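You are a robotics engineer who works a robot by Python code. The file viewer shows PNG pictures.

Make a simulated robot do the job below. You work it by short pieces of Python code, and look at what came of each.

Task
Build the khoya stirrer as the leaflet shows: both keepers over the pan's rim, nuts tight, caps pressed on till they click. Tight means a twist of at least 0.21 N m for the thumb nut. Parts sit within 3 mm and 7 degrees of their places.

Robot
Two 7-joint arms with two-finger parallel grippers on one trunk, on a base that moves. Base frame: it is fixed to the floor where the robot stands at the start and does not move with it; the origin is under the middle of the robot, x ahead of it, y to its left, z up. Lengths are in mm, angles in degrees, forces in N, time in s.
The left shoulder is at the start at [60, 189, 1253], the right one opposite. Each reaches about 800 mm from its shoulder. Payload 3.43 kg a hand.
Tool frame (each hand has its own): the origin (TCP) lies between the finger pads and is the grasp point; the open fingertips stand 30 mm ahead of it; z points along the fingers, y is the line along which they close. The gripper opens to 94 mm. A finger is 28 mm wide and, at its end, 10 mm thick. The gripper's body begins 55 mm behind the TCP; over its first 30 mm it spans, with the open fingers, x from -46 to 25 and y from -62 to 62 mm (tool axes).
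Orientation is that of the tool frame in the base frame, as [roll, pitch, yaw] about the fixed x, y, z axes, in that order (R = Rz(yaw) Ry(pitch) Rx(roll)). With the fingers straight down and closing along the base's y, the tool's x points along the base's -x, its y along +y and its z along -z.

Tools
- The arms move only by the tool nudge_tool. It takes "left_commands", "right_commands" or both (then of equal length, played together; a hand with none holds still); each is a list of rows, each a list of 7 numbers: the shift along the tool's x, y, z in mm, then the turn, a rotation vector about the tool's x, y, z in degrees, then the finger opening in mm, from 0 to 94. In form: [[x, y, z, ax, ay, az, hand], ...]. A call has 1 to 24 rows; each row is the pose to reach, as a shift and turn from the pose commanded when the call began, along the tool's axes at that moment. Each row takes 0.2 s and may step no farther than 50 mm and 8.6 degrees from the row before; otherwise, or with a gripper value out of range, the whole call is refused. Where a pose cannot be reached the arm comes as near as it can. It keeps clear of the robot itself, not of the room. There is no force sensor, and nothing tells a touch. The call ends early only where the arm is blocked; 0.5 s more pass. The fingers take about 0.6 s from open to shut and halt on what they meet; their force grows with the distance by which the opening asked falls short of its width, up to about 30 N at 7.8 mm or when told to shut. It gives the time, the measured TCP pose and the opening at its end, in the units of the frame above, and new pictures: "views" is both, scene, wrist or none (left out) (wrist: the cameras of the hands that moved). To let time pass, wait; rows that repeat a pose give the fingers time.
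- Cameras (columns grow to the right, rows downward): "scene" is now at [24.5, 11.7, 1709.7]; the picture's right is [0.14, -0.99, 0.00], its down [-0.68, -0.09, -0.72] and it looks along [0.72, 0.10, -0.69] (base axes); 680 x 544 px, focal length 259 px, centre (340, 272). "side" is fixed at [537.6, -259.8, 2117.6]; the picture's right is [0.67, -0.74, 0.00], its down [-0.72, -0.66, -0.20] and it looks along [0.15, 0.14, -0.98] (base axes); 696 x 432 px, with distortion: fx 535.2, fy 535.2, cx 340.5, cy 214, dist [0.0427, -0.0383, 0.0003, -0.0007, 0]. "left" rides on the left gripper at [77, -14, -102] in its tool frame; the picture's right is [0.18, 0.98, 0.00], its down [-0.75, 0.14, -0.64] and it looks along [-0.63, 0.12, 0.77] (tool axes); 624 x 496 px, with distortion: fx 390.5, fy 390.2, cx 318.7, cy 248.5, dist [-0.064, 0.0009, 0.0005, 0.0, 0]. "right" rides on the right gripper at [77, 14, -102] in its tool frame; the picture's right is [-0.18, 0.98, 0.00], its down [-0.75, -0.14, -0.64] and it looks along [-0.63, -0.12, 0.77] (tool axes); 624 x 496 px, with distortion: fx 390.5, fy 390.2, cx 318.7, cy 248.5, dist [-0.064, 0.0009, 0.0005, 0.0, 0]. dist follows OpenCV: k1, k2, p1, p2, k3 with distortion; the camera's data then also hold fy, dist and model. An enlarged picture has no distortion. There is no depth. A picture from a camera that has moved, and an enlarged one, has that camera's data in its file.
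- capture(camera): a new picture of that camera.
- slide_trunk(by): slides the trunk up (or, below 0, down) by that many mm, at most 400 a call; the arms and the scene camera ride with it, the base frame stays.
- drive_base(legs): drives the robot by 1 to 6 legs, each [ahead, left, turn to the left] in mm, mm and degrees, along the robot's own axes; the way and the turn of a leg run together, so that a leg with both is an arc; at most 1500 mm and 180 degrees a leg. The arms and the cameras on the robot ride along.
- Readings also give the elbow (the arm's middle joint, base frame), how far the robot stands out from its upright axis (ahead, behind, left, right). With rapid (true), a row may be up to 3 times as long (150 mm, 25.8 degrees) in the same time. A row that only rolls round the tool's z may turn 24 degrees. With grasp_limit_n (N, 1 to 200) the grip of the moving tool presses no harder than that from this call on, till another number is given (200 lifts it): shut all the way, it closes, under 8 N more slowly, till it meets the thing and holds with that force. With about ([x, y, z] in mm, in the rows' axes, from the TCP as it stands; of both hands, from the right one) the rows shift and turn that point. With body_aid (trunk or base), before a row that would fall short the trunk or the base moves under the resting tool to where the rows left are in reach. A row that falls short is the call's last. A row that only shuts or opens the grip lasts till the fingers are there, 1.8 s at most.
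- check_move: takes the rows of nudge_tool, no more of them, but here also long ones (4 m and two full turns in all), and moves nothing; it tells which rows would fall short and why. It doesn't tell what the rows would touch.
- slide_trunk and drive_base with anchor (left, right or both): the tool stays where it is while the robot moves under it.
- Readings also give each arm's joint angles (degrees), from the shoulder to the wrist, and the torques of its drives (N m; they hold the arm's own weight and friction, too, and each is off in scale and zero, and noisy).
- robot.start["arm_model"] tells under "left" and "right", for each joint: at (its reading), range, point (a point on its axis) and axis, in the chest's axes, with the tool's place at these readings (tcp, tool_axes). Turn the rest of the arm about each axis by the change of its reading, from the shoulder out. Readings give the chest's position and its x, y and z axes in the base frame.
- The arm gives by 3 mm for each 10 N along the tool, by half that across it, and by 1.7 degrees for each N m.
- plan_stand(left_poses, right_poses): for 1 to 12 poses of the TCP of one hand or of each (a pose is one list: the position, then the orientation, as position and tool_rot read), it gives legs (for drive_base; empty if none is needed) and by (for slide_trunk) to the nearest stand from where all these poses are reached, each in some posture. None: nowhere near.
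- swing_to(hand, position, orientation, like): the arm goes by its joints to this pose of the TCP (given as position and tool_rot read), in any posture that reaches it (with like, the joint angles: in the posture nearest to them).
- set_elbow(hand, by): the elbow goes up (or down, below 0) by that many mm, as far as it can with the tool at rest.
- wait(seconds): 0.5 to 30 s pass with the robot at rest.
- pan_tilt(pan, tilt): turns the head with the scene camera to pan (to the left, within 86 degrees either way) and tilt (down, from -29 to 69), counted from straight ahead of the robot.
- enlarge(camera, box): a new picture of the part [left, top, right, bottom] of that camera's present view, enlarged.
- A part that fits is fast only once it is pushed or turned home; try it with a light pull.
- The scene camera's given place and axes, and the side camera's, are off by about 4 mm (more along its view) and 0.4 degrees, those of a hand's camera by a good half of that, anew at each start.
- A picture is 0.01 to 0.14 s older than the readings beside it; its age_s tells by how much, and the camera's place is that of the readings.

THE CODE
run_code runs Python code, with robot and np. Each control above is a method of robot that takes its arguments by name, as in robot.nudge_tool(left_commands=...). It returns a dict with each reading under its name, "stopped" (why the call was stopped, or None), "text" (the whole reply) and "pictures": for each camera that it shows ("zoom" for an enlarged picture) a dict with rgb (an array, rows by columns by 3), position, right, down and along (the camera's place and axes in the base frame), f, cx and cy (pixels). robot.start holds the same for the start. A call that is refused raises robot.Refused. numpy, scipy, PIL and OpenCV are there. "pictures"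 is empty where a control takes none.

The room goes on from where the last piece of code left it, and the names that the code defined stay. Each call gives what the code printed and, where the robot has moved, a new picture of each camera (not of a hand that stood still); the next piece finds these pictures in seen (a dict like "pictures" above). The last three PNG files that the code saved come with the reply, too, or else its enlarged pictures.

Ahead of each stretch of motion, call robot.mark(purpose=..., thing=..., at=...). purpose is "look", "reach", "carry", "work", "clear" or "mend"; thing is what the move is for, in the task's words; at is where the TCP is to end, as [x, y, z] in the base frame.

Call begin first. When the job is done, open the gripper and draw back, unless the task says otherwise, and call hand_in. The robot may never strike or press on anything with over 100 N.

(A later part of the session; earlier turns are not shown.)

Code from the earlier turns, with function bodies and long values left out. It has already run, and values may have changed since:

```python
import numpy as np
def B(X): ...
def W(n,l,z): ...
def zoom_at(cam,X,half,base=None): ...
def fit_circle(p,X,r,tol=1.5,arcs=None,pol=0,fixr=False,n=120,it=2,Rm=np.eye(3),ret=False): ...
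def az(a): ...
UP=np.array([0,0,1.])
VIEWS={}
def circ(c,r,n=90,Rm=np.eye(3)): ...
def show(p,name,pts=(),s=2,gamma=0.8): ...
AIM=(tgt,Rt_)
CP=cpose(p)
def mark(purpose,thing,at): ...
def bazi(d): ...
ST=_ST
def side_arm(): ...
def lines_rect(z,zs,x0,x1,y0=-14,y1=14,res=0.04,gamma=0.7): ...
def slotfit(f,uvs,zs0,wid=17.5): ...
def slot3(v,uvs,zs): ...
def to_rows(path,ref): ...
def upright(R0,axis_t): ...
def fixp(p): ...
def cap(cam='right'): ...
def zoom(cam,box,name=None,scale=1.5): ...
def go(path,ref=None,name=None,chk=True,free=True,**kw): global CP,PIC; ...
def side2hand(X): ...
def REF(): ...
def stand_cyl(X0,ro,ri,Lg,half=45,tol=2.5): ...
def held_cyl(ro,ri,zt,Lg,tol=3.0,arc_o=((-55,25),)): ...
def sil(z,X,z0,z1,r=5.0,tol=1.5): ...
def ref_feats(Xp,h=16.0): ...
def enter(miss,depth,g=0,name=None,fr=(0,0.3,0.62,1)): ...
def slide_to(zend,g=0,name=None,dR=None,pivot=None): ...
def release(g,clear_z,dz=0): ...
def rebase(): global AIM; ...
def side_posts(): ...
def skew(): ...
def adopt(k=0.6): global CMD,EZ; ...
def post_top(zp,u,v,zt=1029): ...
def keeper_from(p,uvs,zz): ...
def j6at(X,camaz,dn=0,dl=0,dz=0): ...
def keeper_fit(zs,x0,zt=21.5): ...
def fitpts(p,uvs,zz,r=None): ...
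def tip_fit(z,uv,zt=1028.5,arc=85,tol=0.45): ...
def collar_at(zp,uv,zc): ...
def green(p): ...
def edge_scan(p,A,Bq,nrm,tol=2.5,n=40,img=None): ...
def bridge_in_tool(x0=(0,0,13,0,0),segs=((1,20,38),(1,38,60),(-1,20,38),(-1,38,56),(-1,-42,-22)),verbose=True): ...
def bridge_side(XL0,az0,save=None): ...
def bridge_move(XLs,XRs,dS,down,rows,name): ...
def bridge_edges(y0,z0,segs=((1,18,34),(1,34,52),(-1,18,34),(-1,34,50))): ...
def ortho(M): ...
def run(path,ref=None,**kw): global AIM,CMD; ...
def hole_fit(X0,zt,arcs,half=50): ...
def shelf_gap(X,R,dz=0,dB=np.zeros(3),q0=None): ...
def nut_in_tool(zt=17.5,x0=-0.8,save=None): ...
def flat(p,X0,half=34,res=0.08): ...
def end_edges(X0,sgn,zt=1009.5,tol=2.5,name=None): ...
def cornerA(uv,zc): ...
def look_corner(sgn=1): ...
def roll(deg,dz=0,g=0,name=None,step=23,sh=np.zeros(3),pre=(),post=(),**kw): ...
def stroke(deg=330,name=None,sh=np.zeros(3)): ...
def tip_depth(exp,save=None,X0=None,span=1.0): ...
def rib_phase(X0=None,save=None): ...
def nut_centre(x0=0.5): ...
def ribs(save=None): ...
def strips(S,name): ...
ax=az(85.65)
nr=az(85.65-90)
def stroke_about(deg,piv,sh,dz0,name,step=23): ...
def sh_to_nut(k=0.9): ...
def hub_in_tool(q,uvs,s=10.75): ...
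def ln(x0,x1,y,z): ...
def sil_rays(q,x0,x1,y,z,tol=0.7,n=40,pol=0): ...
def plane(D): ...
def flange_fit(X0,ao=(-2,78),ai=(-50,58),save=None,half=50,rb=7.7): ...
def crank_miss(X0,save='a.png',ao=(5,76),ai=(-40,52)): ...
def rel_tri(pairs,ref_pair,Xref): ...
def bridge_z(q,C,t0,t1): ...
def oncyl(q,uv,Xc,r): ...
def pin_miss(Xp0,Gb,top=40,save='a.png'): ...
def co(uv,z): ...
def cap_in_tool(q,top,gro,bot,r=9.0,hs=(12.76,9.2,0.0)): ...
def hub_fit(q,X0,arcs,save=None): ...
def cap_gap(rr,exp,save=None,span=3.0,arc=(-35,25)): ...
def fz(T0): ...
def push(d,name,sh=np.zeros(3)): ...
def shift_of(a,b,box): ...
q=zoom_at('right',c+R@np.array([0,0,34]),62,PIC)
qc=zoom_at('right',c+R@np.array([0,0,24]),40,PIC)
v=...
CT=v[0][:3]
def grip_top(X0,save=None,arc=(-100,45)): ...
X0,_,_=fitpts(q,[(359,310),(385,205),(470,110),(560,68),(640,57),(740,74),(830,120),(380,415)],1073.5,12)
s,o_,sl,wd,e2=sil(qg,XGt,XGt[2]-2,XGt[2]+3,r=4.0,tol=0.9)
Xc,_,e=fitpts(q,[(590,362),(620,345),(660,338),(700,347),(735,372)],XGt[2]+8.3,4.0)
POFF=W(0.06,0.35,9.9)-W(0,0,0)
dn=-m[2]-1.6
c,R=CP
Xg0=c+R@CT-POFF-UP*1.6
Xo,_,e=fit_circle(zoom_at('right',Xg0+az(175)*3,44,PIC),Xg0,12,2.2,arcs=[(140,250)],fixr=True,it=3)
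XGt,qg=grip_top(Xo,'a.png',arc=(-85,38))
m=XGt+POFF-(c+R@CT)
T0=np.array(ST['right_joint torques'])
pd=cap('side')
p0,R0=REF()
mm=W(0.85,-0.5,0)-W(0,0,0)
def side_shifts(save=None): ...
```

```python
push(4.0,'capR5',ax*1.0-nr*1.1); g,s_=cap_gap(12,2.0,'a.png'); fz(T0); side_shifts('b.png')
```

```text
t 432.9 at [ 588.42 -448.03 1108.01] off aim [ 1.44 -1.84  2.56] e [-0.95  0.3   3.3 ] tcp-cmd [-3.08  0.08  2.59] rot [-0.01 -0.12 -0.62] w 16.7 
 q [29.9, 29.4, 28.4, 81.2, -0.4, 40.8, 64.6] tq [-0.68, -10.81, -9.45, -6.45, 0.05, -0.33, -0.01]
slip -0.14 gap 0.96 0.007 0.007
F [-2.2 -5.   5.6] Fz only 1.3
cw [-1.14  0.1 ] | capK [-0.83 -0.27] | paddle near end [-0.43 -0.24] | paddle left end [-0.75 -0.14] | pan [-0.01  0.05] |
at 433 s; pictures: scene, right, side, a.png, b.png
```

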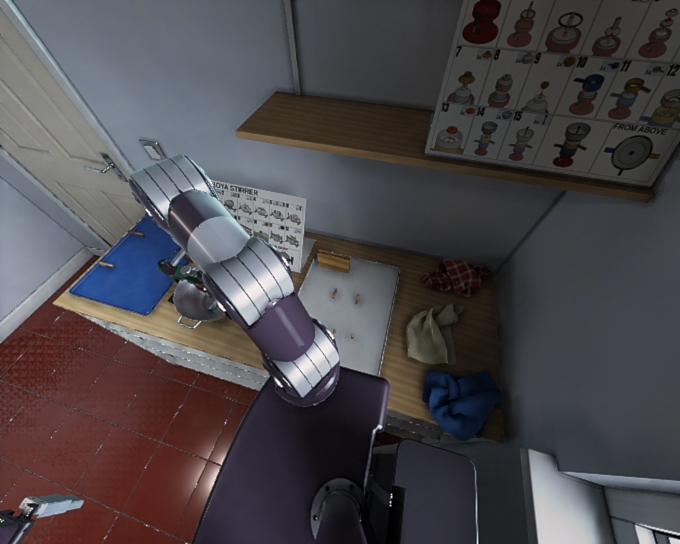

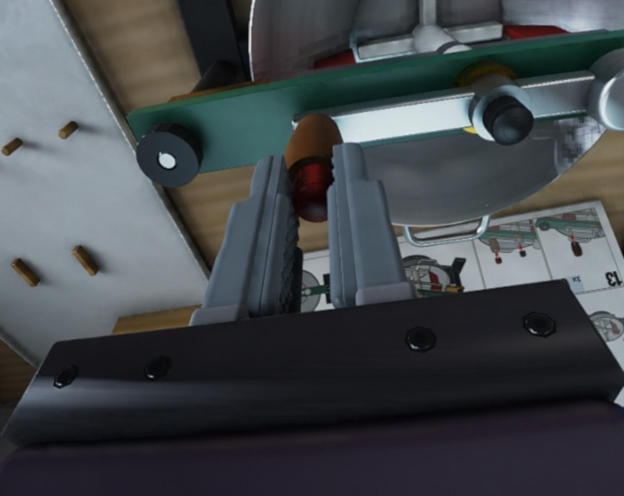

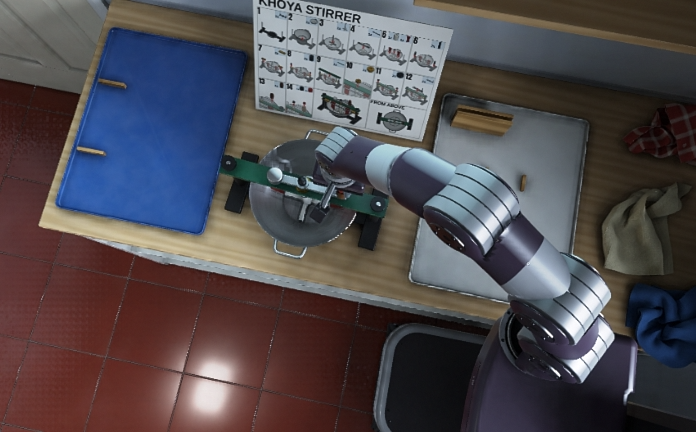

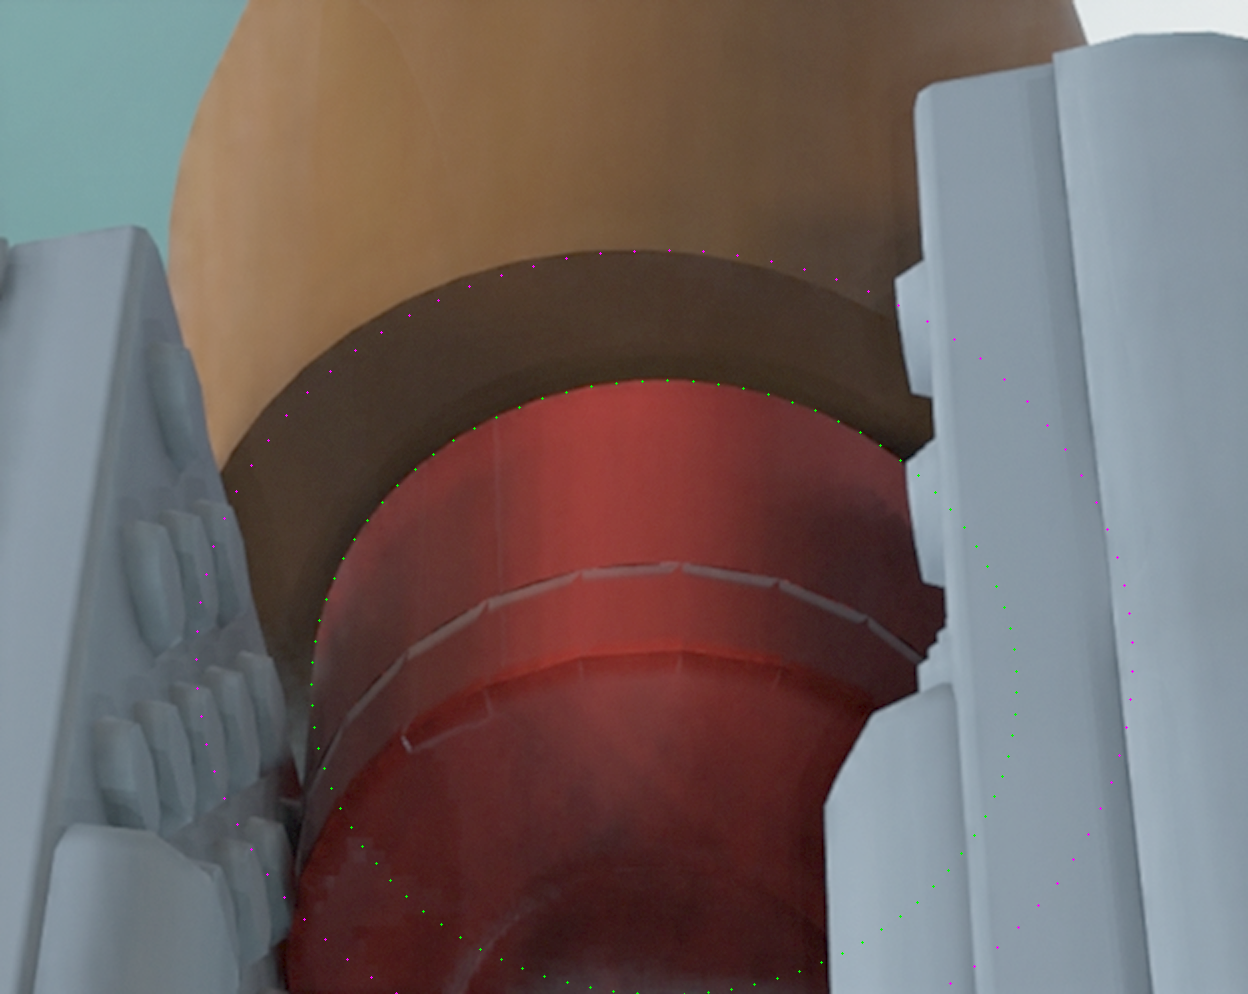

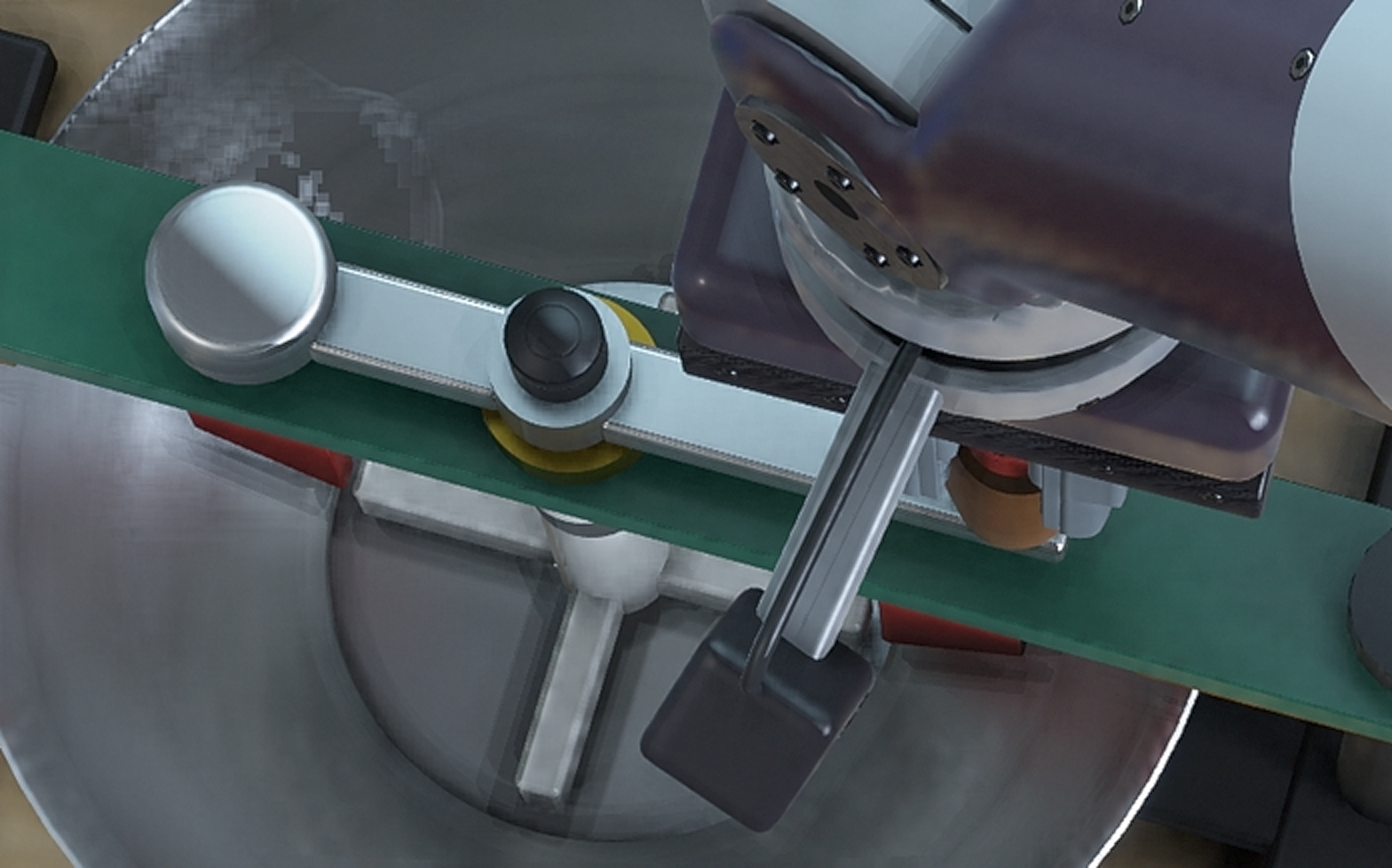

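```python
push(3.0,'capR6',ax*1.1); g,s_=cap_gap(12,1.0,'a.png'); fz(T0); side_shifts('b.png')
```

```text
t 433.5 at [ 588.68 -448.81 1106.62] off aim [ 1.61 -3.71  4.17] e [-0.78 -1.57  4.91] tcp-cmd [-2.32 -1.17  4.79] rot [ 0.09 -0.26 -0.55] w 16.7 
 q [29.9, 29.9, 28.3, 80.9, -0.4, 40.9, 64.6] tq [-0.18, -10.19, -8.65, -6.0, 0.27, -0.62, -0.09]
slip -0.15 gap 0.8 0.007 0.007
F [-2.9 -3.8  6.9] Fz only 3.1
cw [-2.61 -0.5 ] | capK [-2.26 -0.65] | paddle near end [-2.01 -0.42] | paddle left end [-2.39 -0.48] | pan [-0.03  0.04] |
at 433 s; pictures: scene, side, a.png, b.png
```

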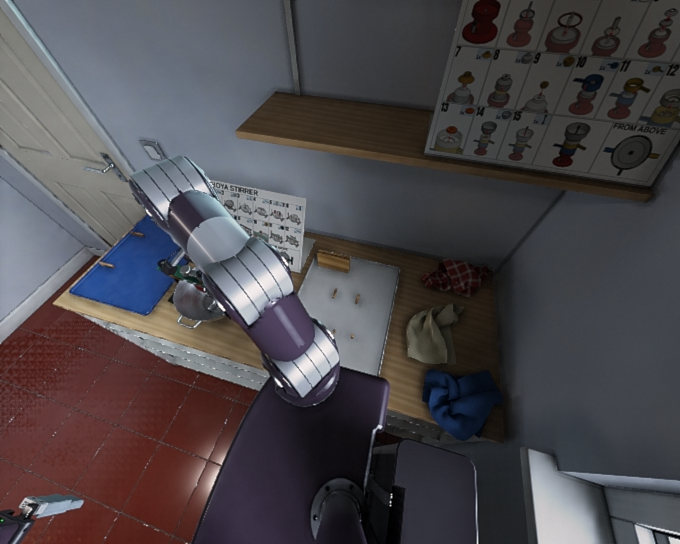

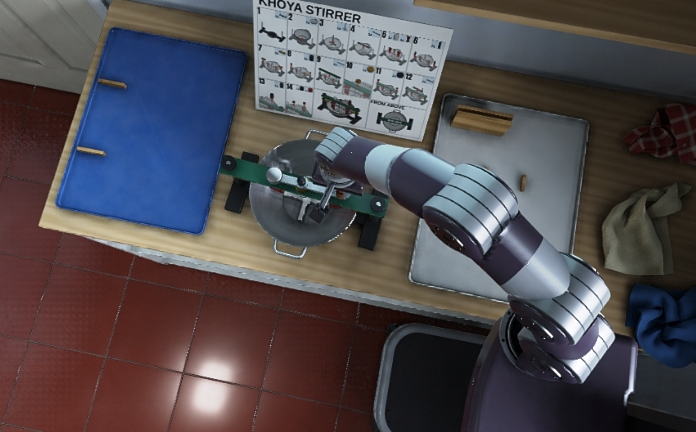

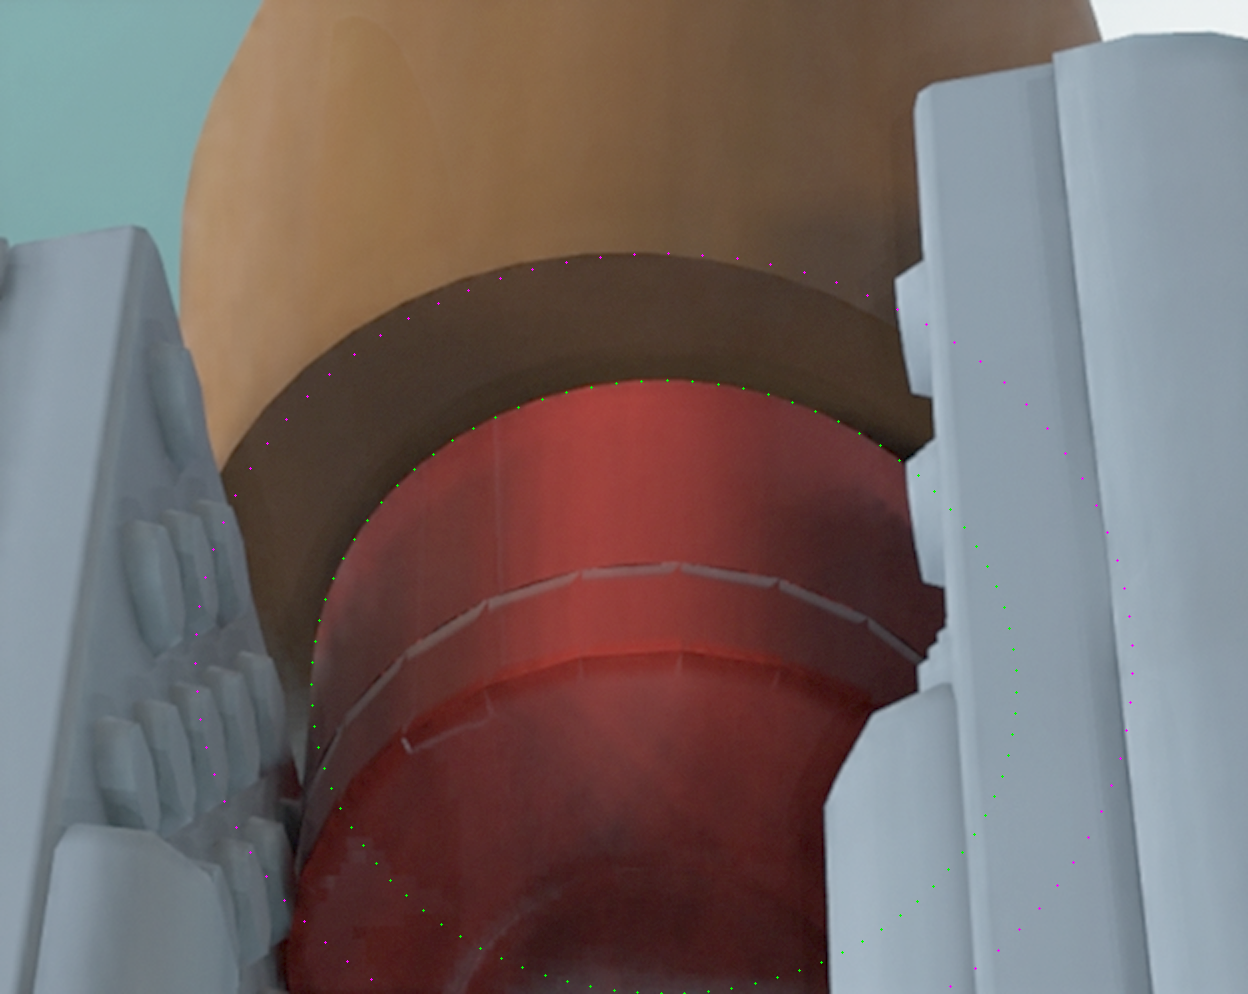

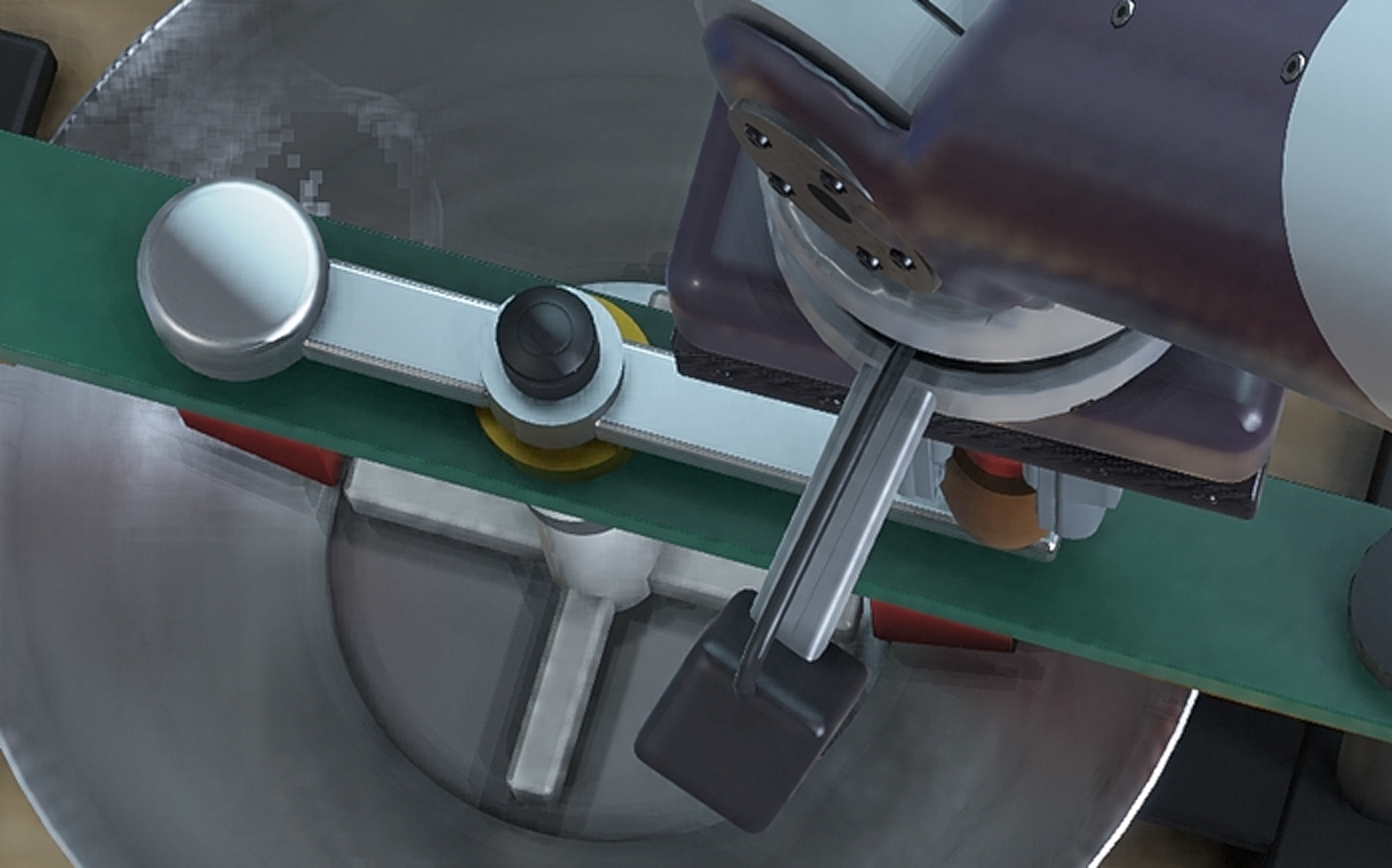

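```python
push(3.5,'capR7',ax*1.3); g,s_=cap_gap(12,0.5,'a.png'); fz(T0); side_shifts('b.png')
```

```text
t 434.2 at [ 586.63 -449.14 1105.33] off aim [-0.53 -5.34  6.38] e [-2.93 -3.2   7.13] tcp-cmd [-3.5  -1.93  5.19] rot [ 0.13 -0.26 -0.34] w 16.7 
 q [29.6, 30.3, 28.3, 80.6, -0.7, 40.8, 65.2] tq [-1.81, -9.34, -7.77, -6.19, 0.63, -1.22, -0.06]
slip -0.1 gap -0.01 0.008 0.01
F [-0.4 -7.1  9.9] Fz only 4.9
cw [-2.51 -0.84] | capK [-2.18 -0.67] | paddle near end [-2.41 -0.7 ] | paddle left end [-2.77 -0.73] | pan [-0.01  0.08] |
at 434 s; pictures: scene, side, a.png, b.png
```

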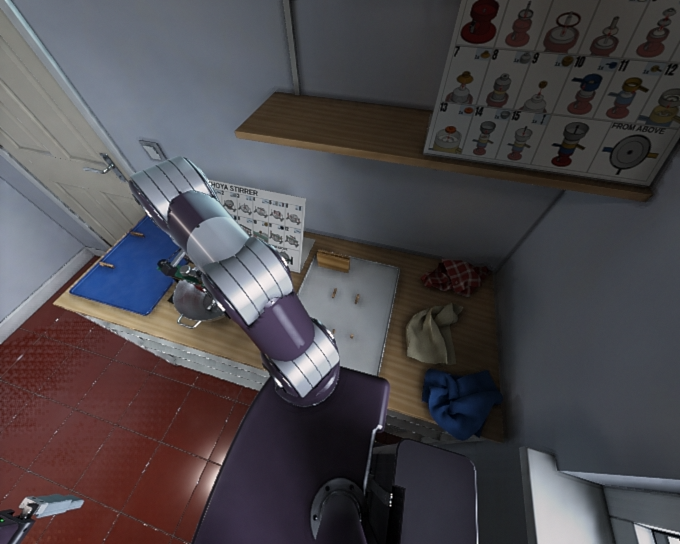

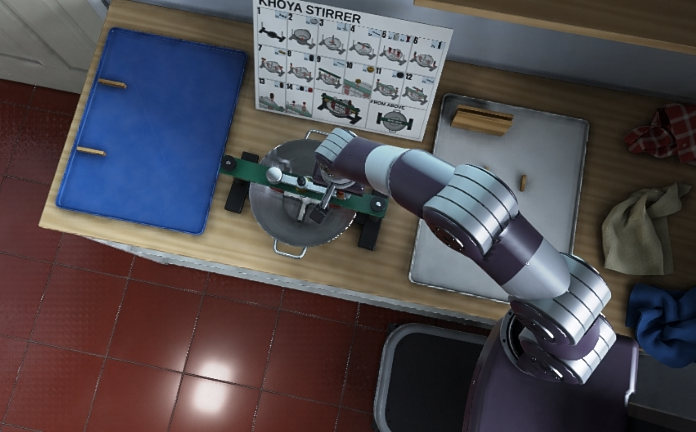

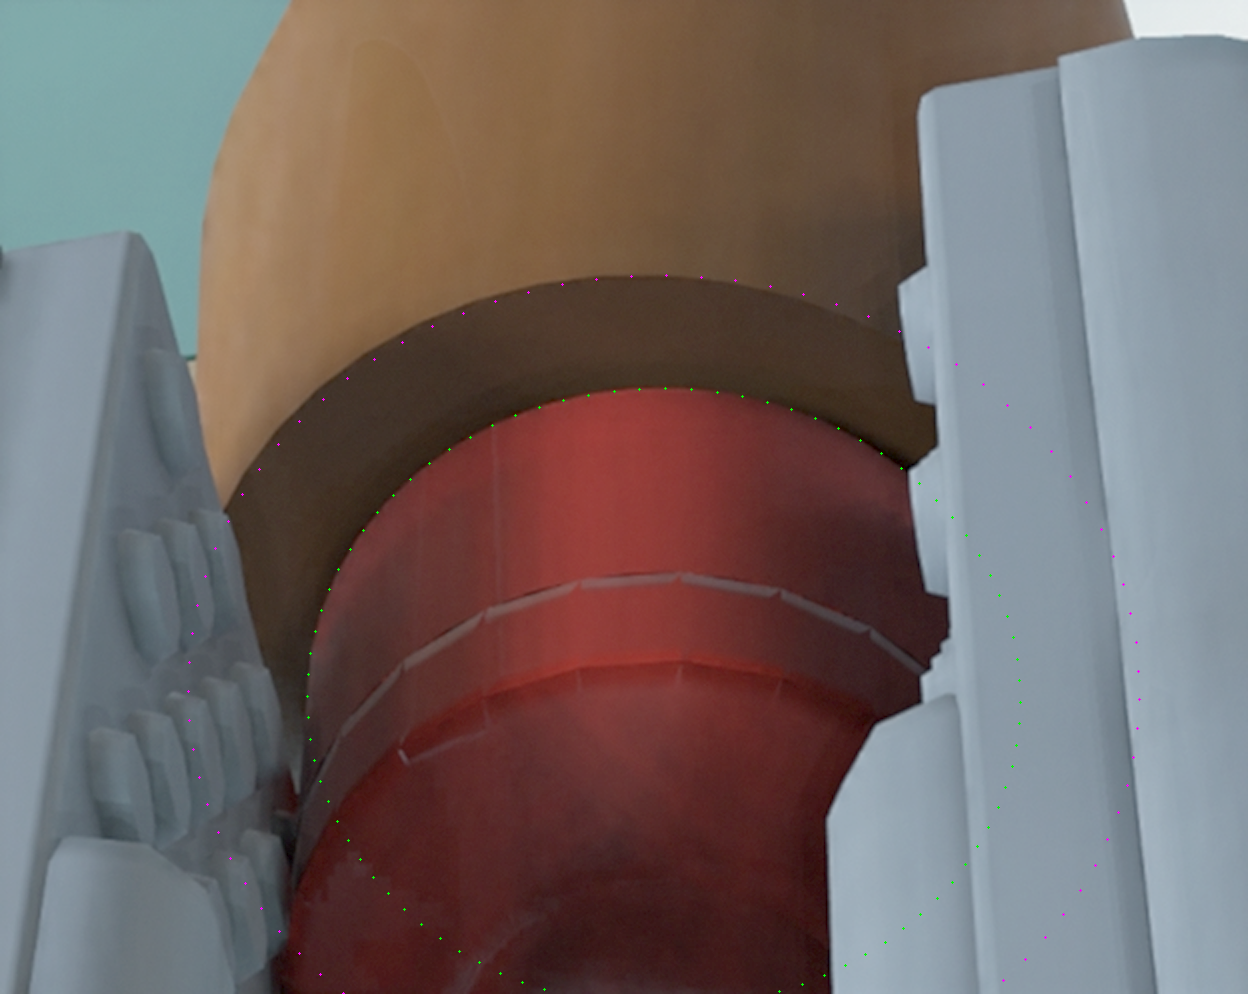

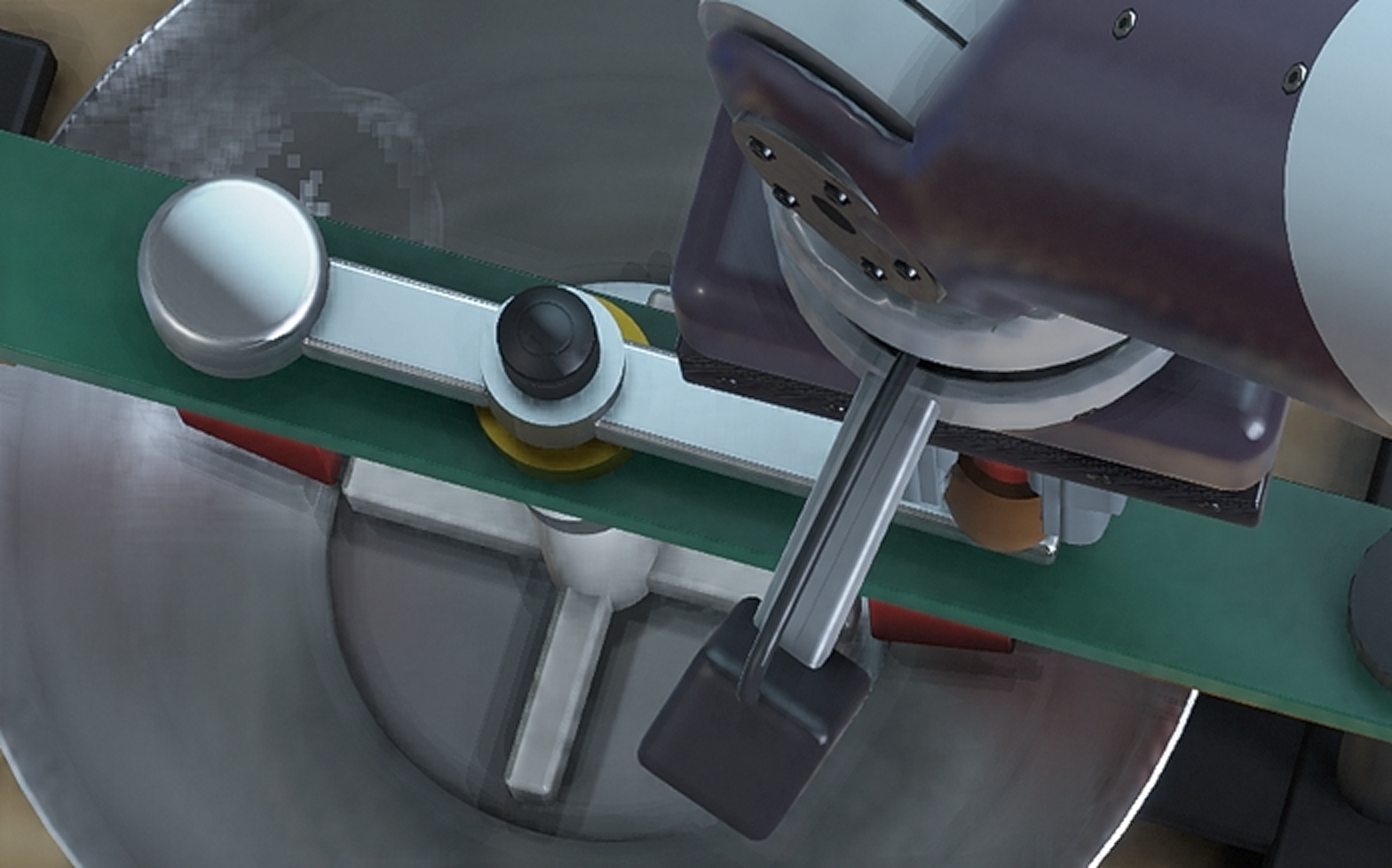

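```python
push(3.2,'capR8',ax*1.2); g,s_=cap_gap(12,0.0,'a.png'); fz(T0); side_shifts('b.png')
```

```text
t 434.8 at [ 586.09 -448.73 1103.19] off aim [-1.17 -6.13  7.44] e [-3.56 -3.99  8.18] tcp-cmd [-2.96 -3.63  7.59] rot [ 0.19 -0.44 -0.36] w 16.7 
 q [29.6, 30.6, 28.4, 80.4, -0.8, 40.7, 65.3] tq [-1.83, -8.42, -7.65, -6.98, 0.83, -1.65, -0.1]
slip -0.02 gap -0.01 0.014 0.012
F [ -2.3 -10.6  14. ] Fz only 5.7
cw [-2.36 -1.46] | capK [-2.   -0.69] | paddle near end [-2.67 -0.71] | paddle left end [-2.76 -0.79] | pan [-0.01  0.07] |
at 435 s; pictures: scene, side, a.png, b.png
```

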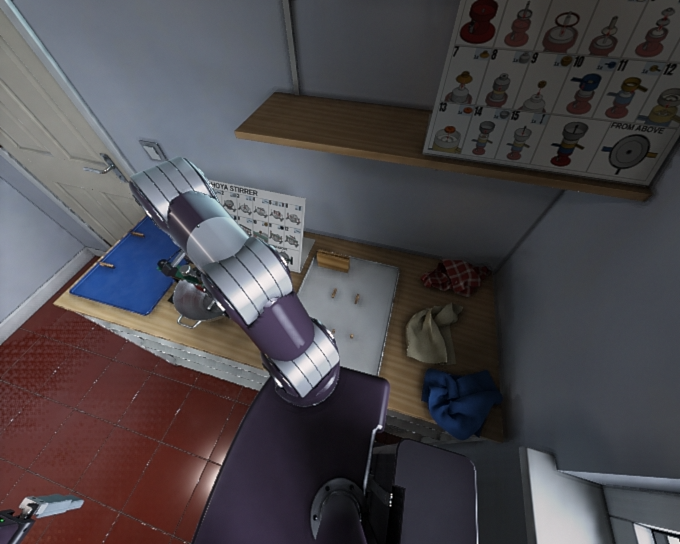

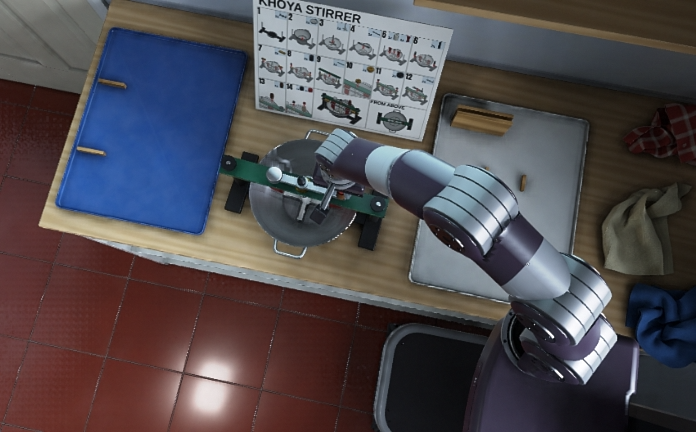

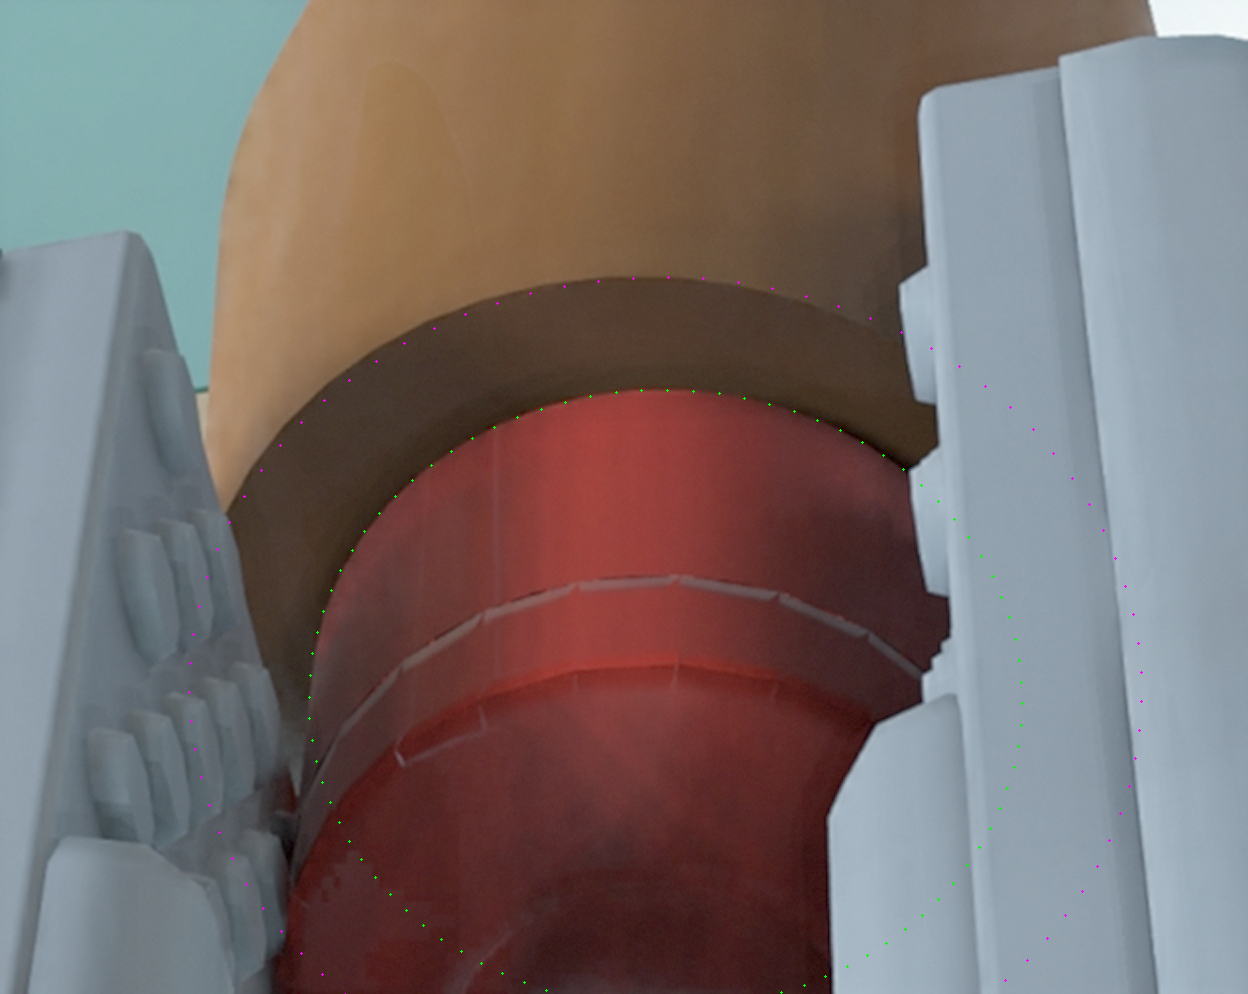

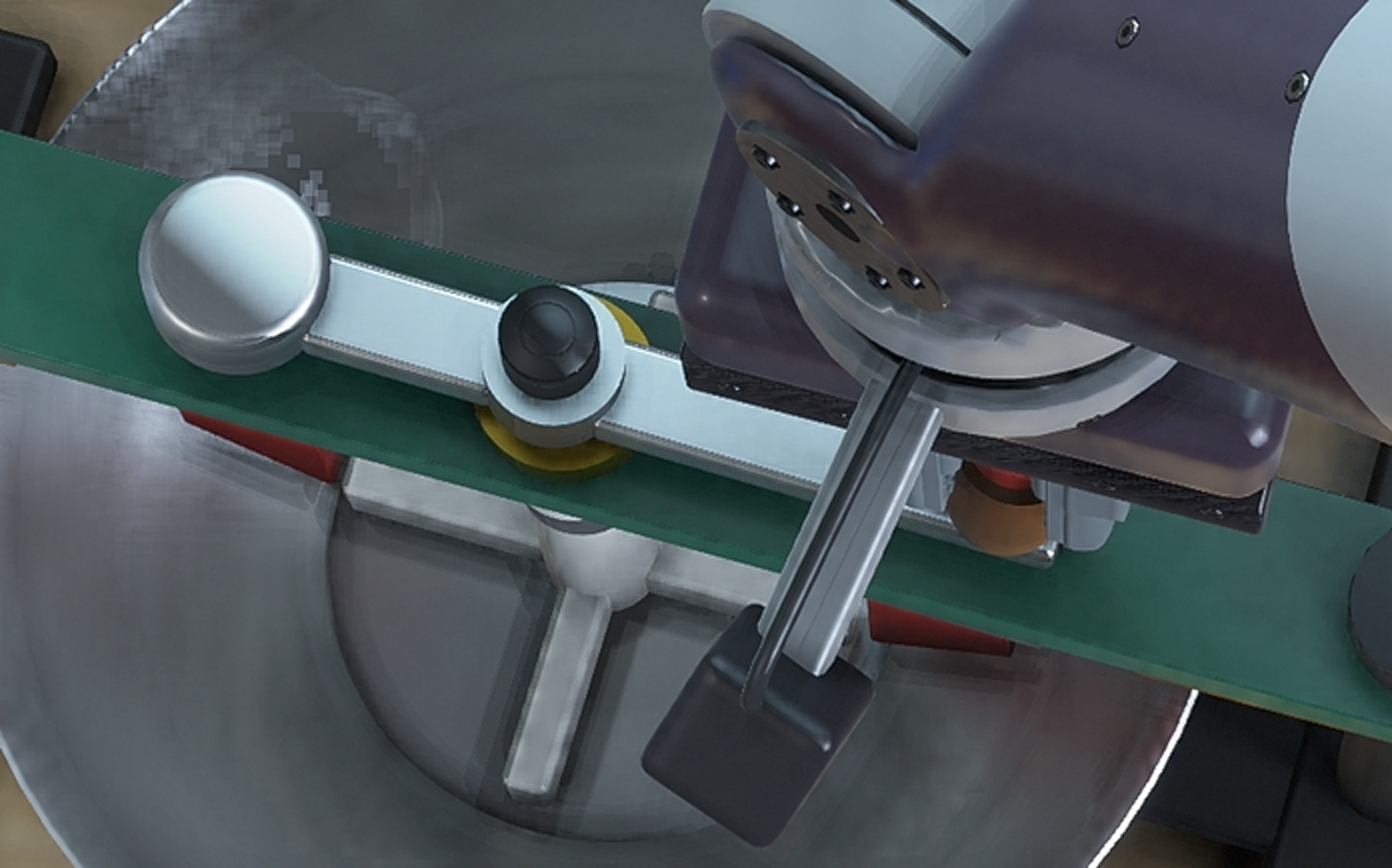

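```python
p0,R0=AIM
go([(p0+UP*u_-ax*l_,R0,0) for u_,l_ in ((4,1.5),(8,2.9),(11.2,3.9),(13.6,4.2))],ref=AIM,chk=False,name='capRpull',free=False)
g,s_=cap_gap(12,0.5,'a.png'); fz(T0); side_shifts('b.png')
```

```text
t 436.0 at [ 587.82 -445.82 1108.69] off aim [ 0.88  0.98 -0.66] e [-1.51  3.12  0.08] tcp-cmd [-2.67  1.86  0.19] rot [ 0.24 -0.13 -0.6 ] w 16.7 
 q [29.8, 29.2, 28.3, 81.3, -0.4, 41.3, 64.6] tq [0.28, -13.36, -10.36, -6.05, 0.01, -0.06, -0.07]
slip -0.03 gap 0.11 0.009 0.007
F [-1.4  0.9 -2.6] Fz only -2.5
cw [-1.72 -0.46] | capK [-1.88 -0.61] | paddle near end [-2.04 -0.42] | paddle left end [-2.   -0.61] | pan [0.02 0.08] |
at 436 s; pictures: scene, right, left, side, a.png, b.png
```

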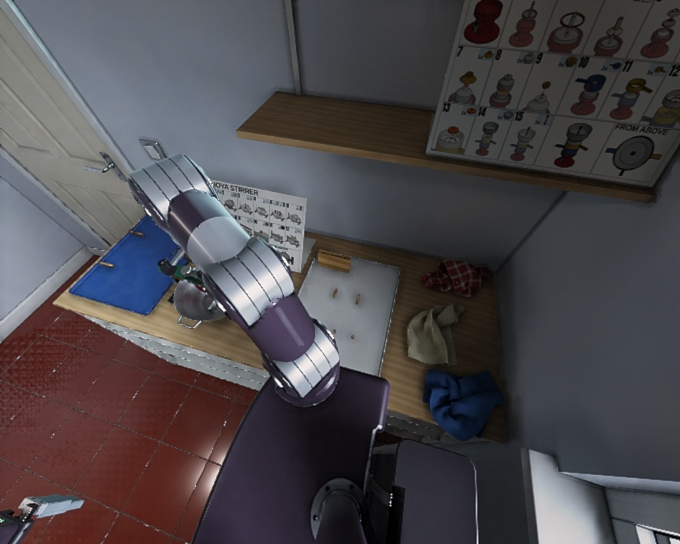

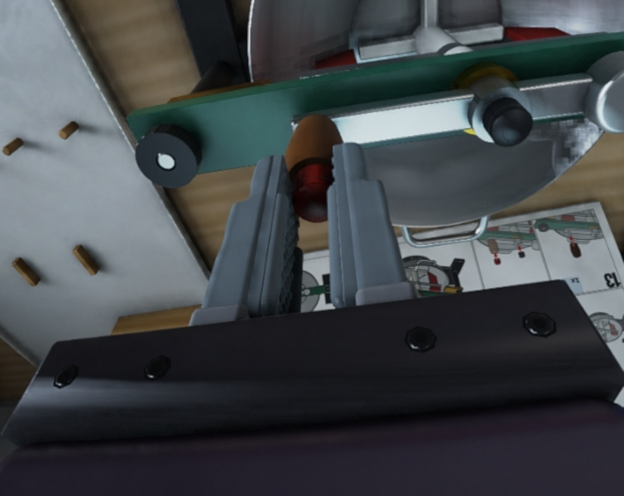

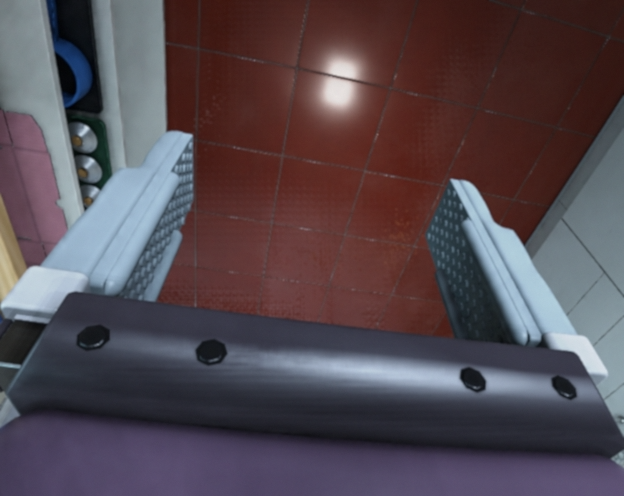

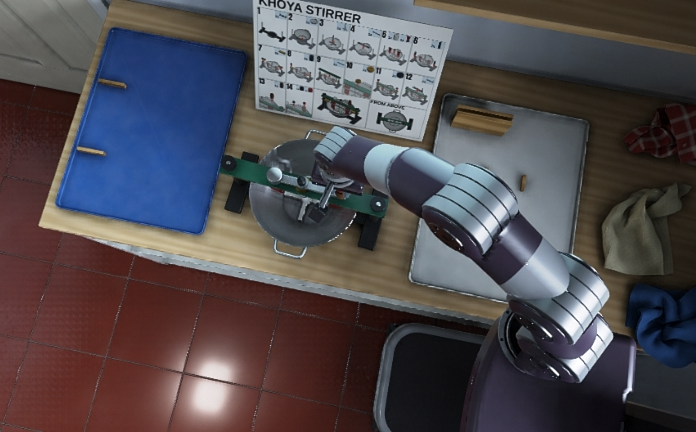

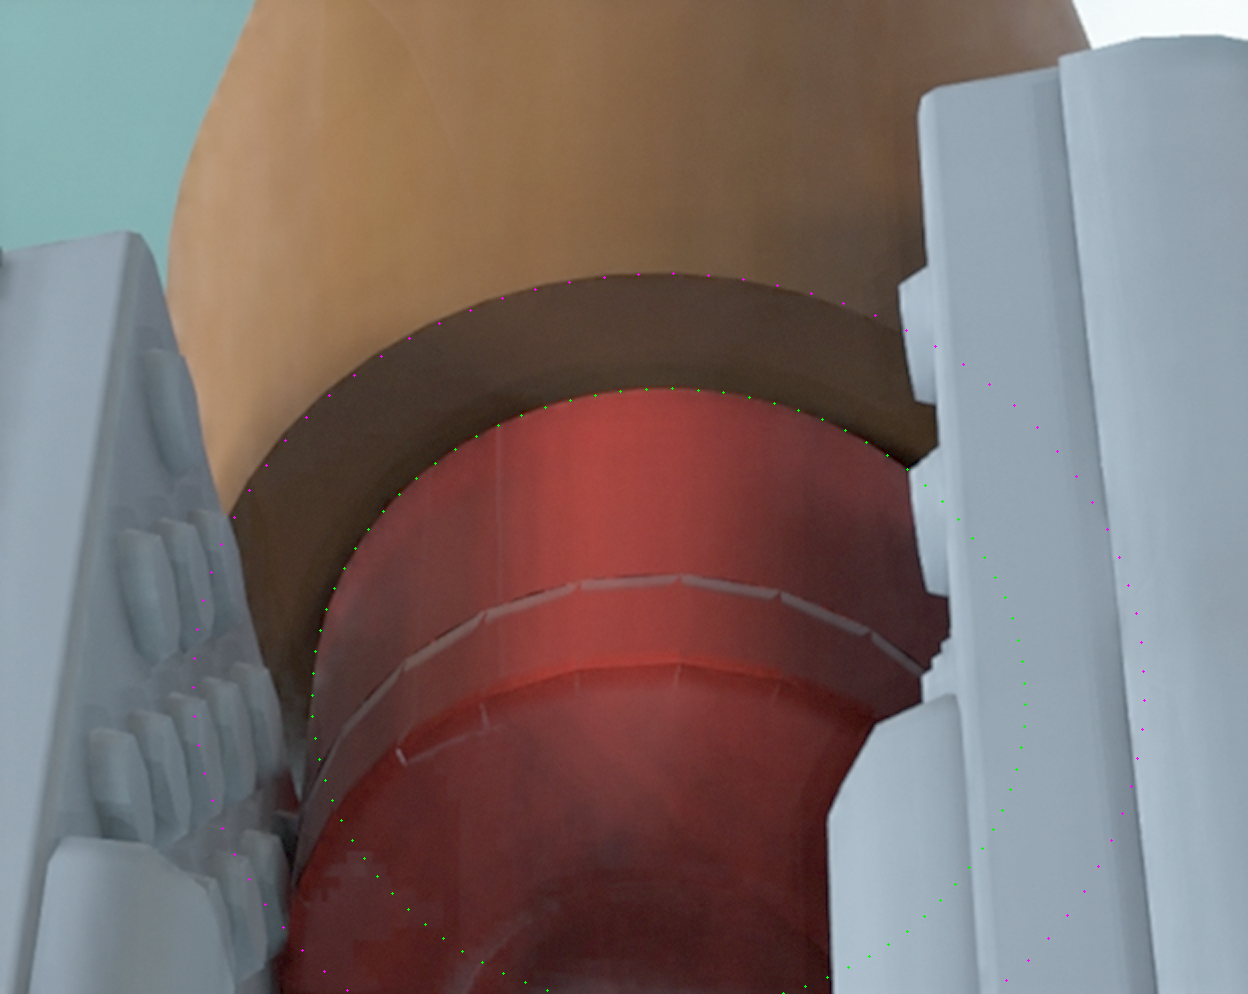

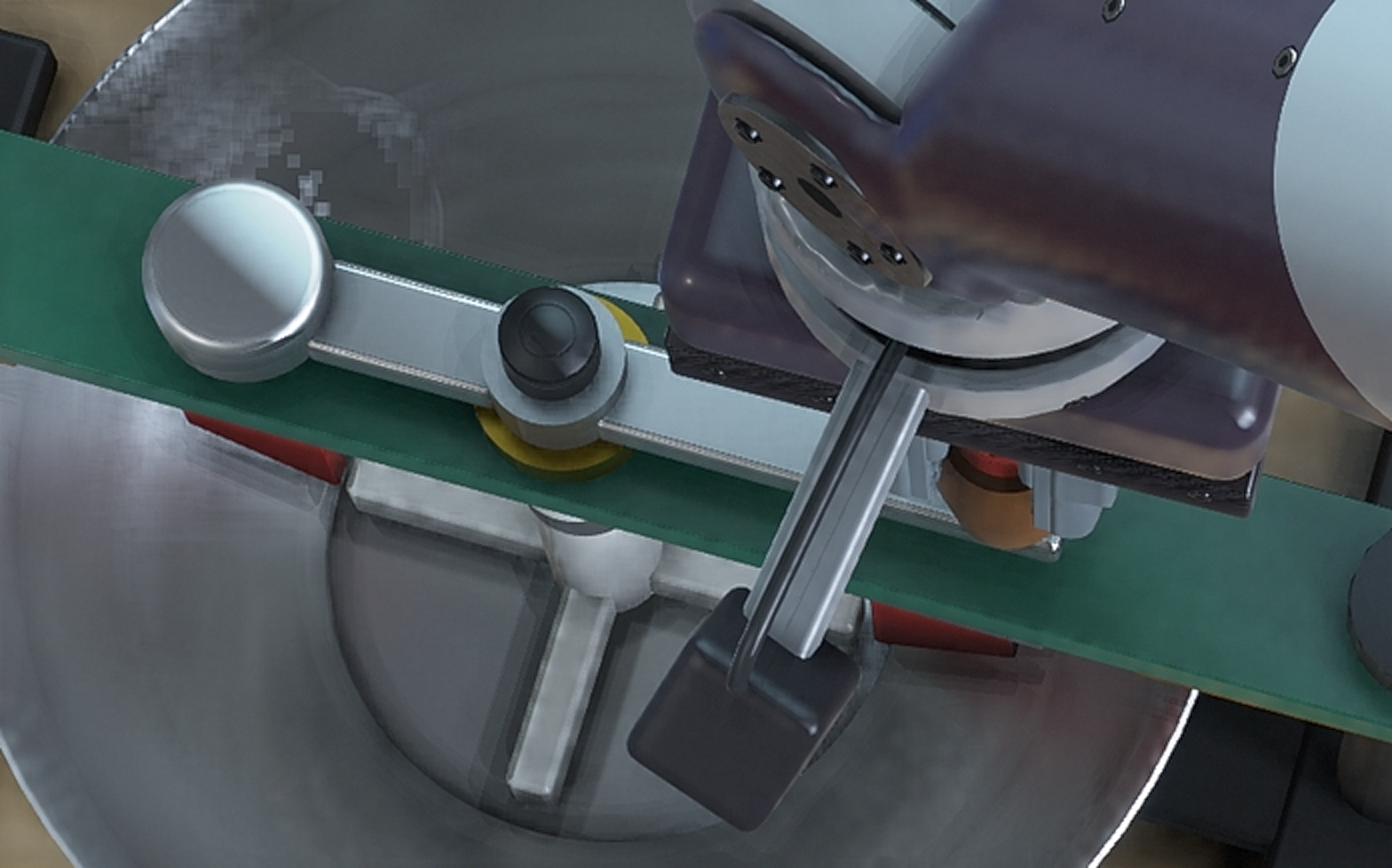

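```python
p0,R0=AIM
go([(p0+UP*u_-ax*l_,R0,0) for u_,l_ in ((1.0,0.9),(1.5,2.0))],ref=AIM,chk=False,name='capRpull2',free=False)
g,s_=cap_gap(12,0.5,'a.png'); fz(T0); side_shifts('b.png')
```

```text
t 436.8 at [ 587.42 -448.57 1109.79] off aim [ 0.64  0.22 -1.06] e [-1.76  2.36 -0.32] tcp-cmd [-2.59  2.38 -0.61] rot [ 0.13 -0.08 -0.68] w 16.7 
 q [30.0, 28.5, 28.5, 82.0, -0.3, 41.0, 64.3] tq [0.66, -13.91, -10.35, -5.63, -0.22, 0.21, -0.04]
slip -0.14 gap 0.12 0.006 0.006
F [-1.   3.4 -4.8] Fz only -2.9
cw [1.15 0.73] | capK [1.06 0.23] | paddle near end [0.8  0.27] | paddle left end [0.6  0.21] | pan [-0.01  0.06] |
at 437 s; pictures: scene, side, a.png, b.png
```

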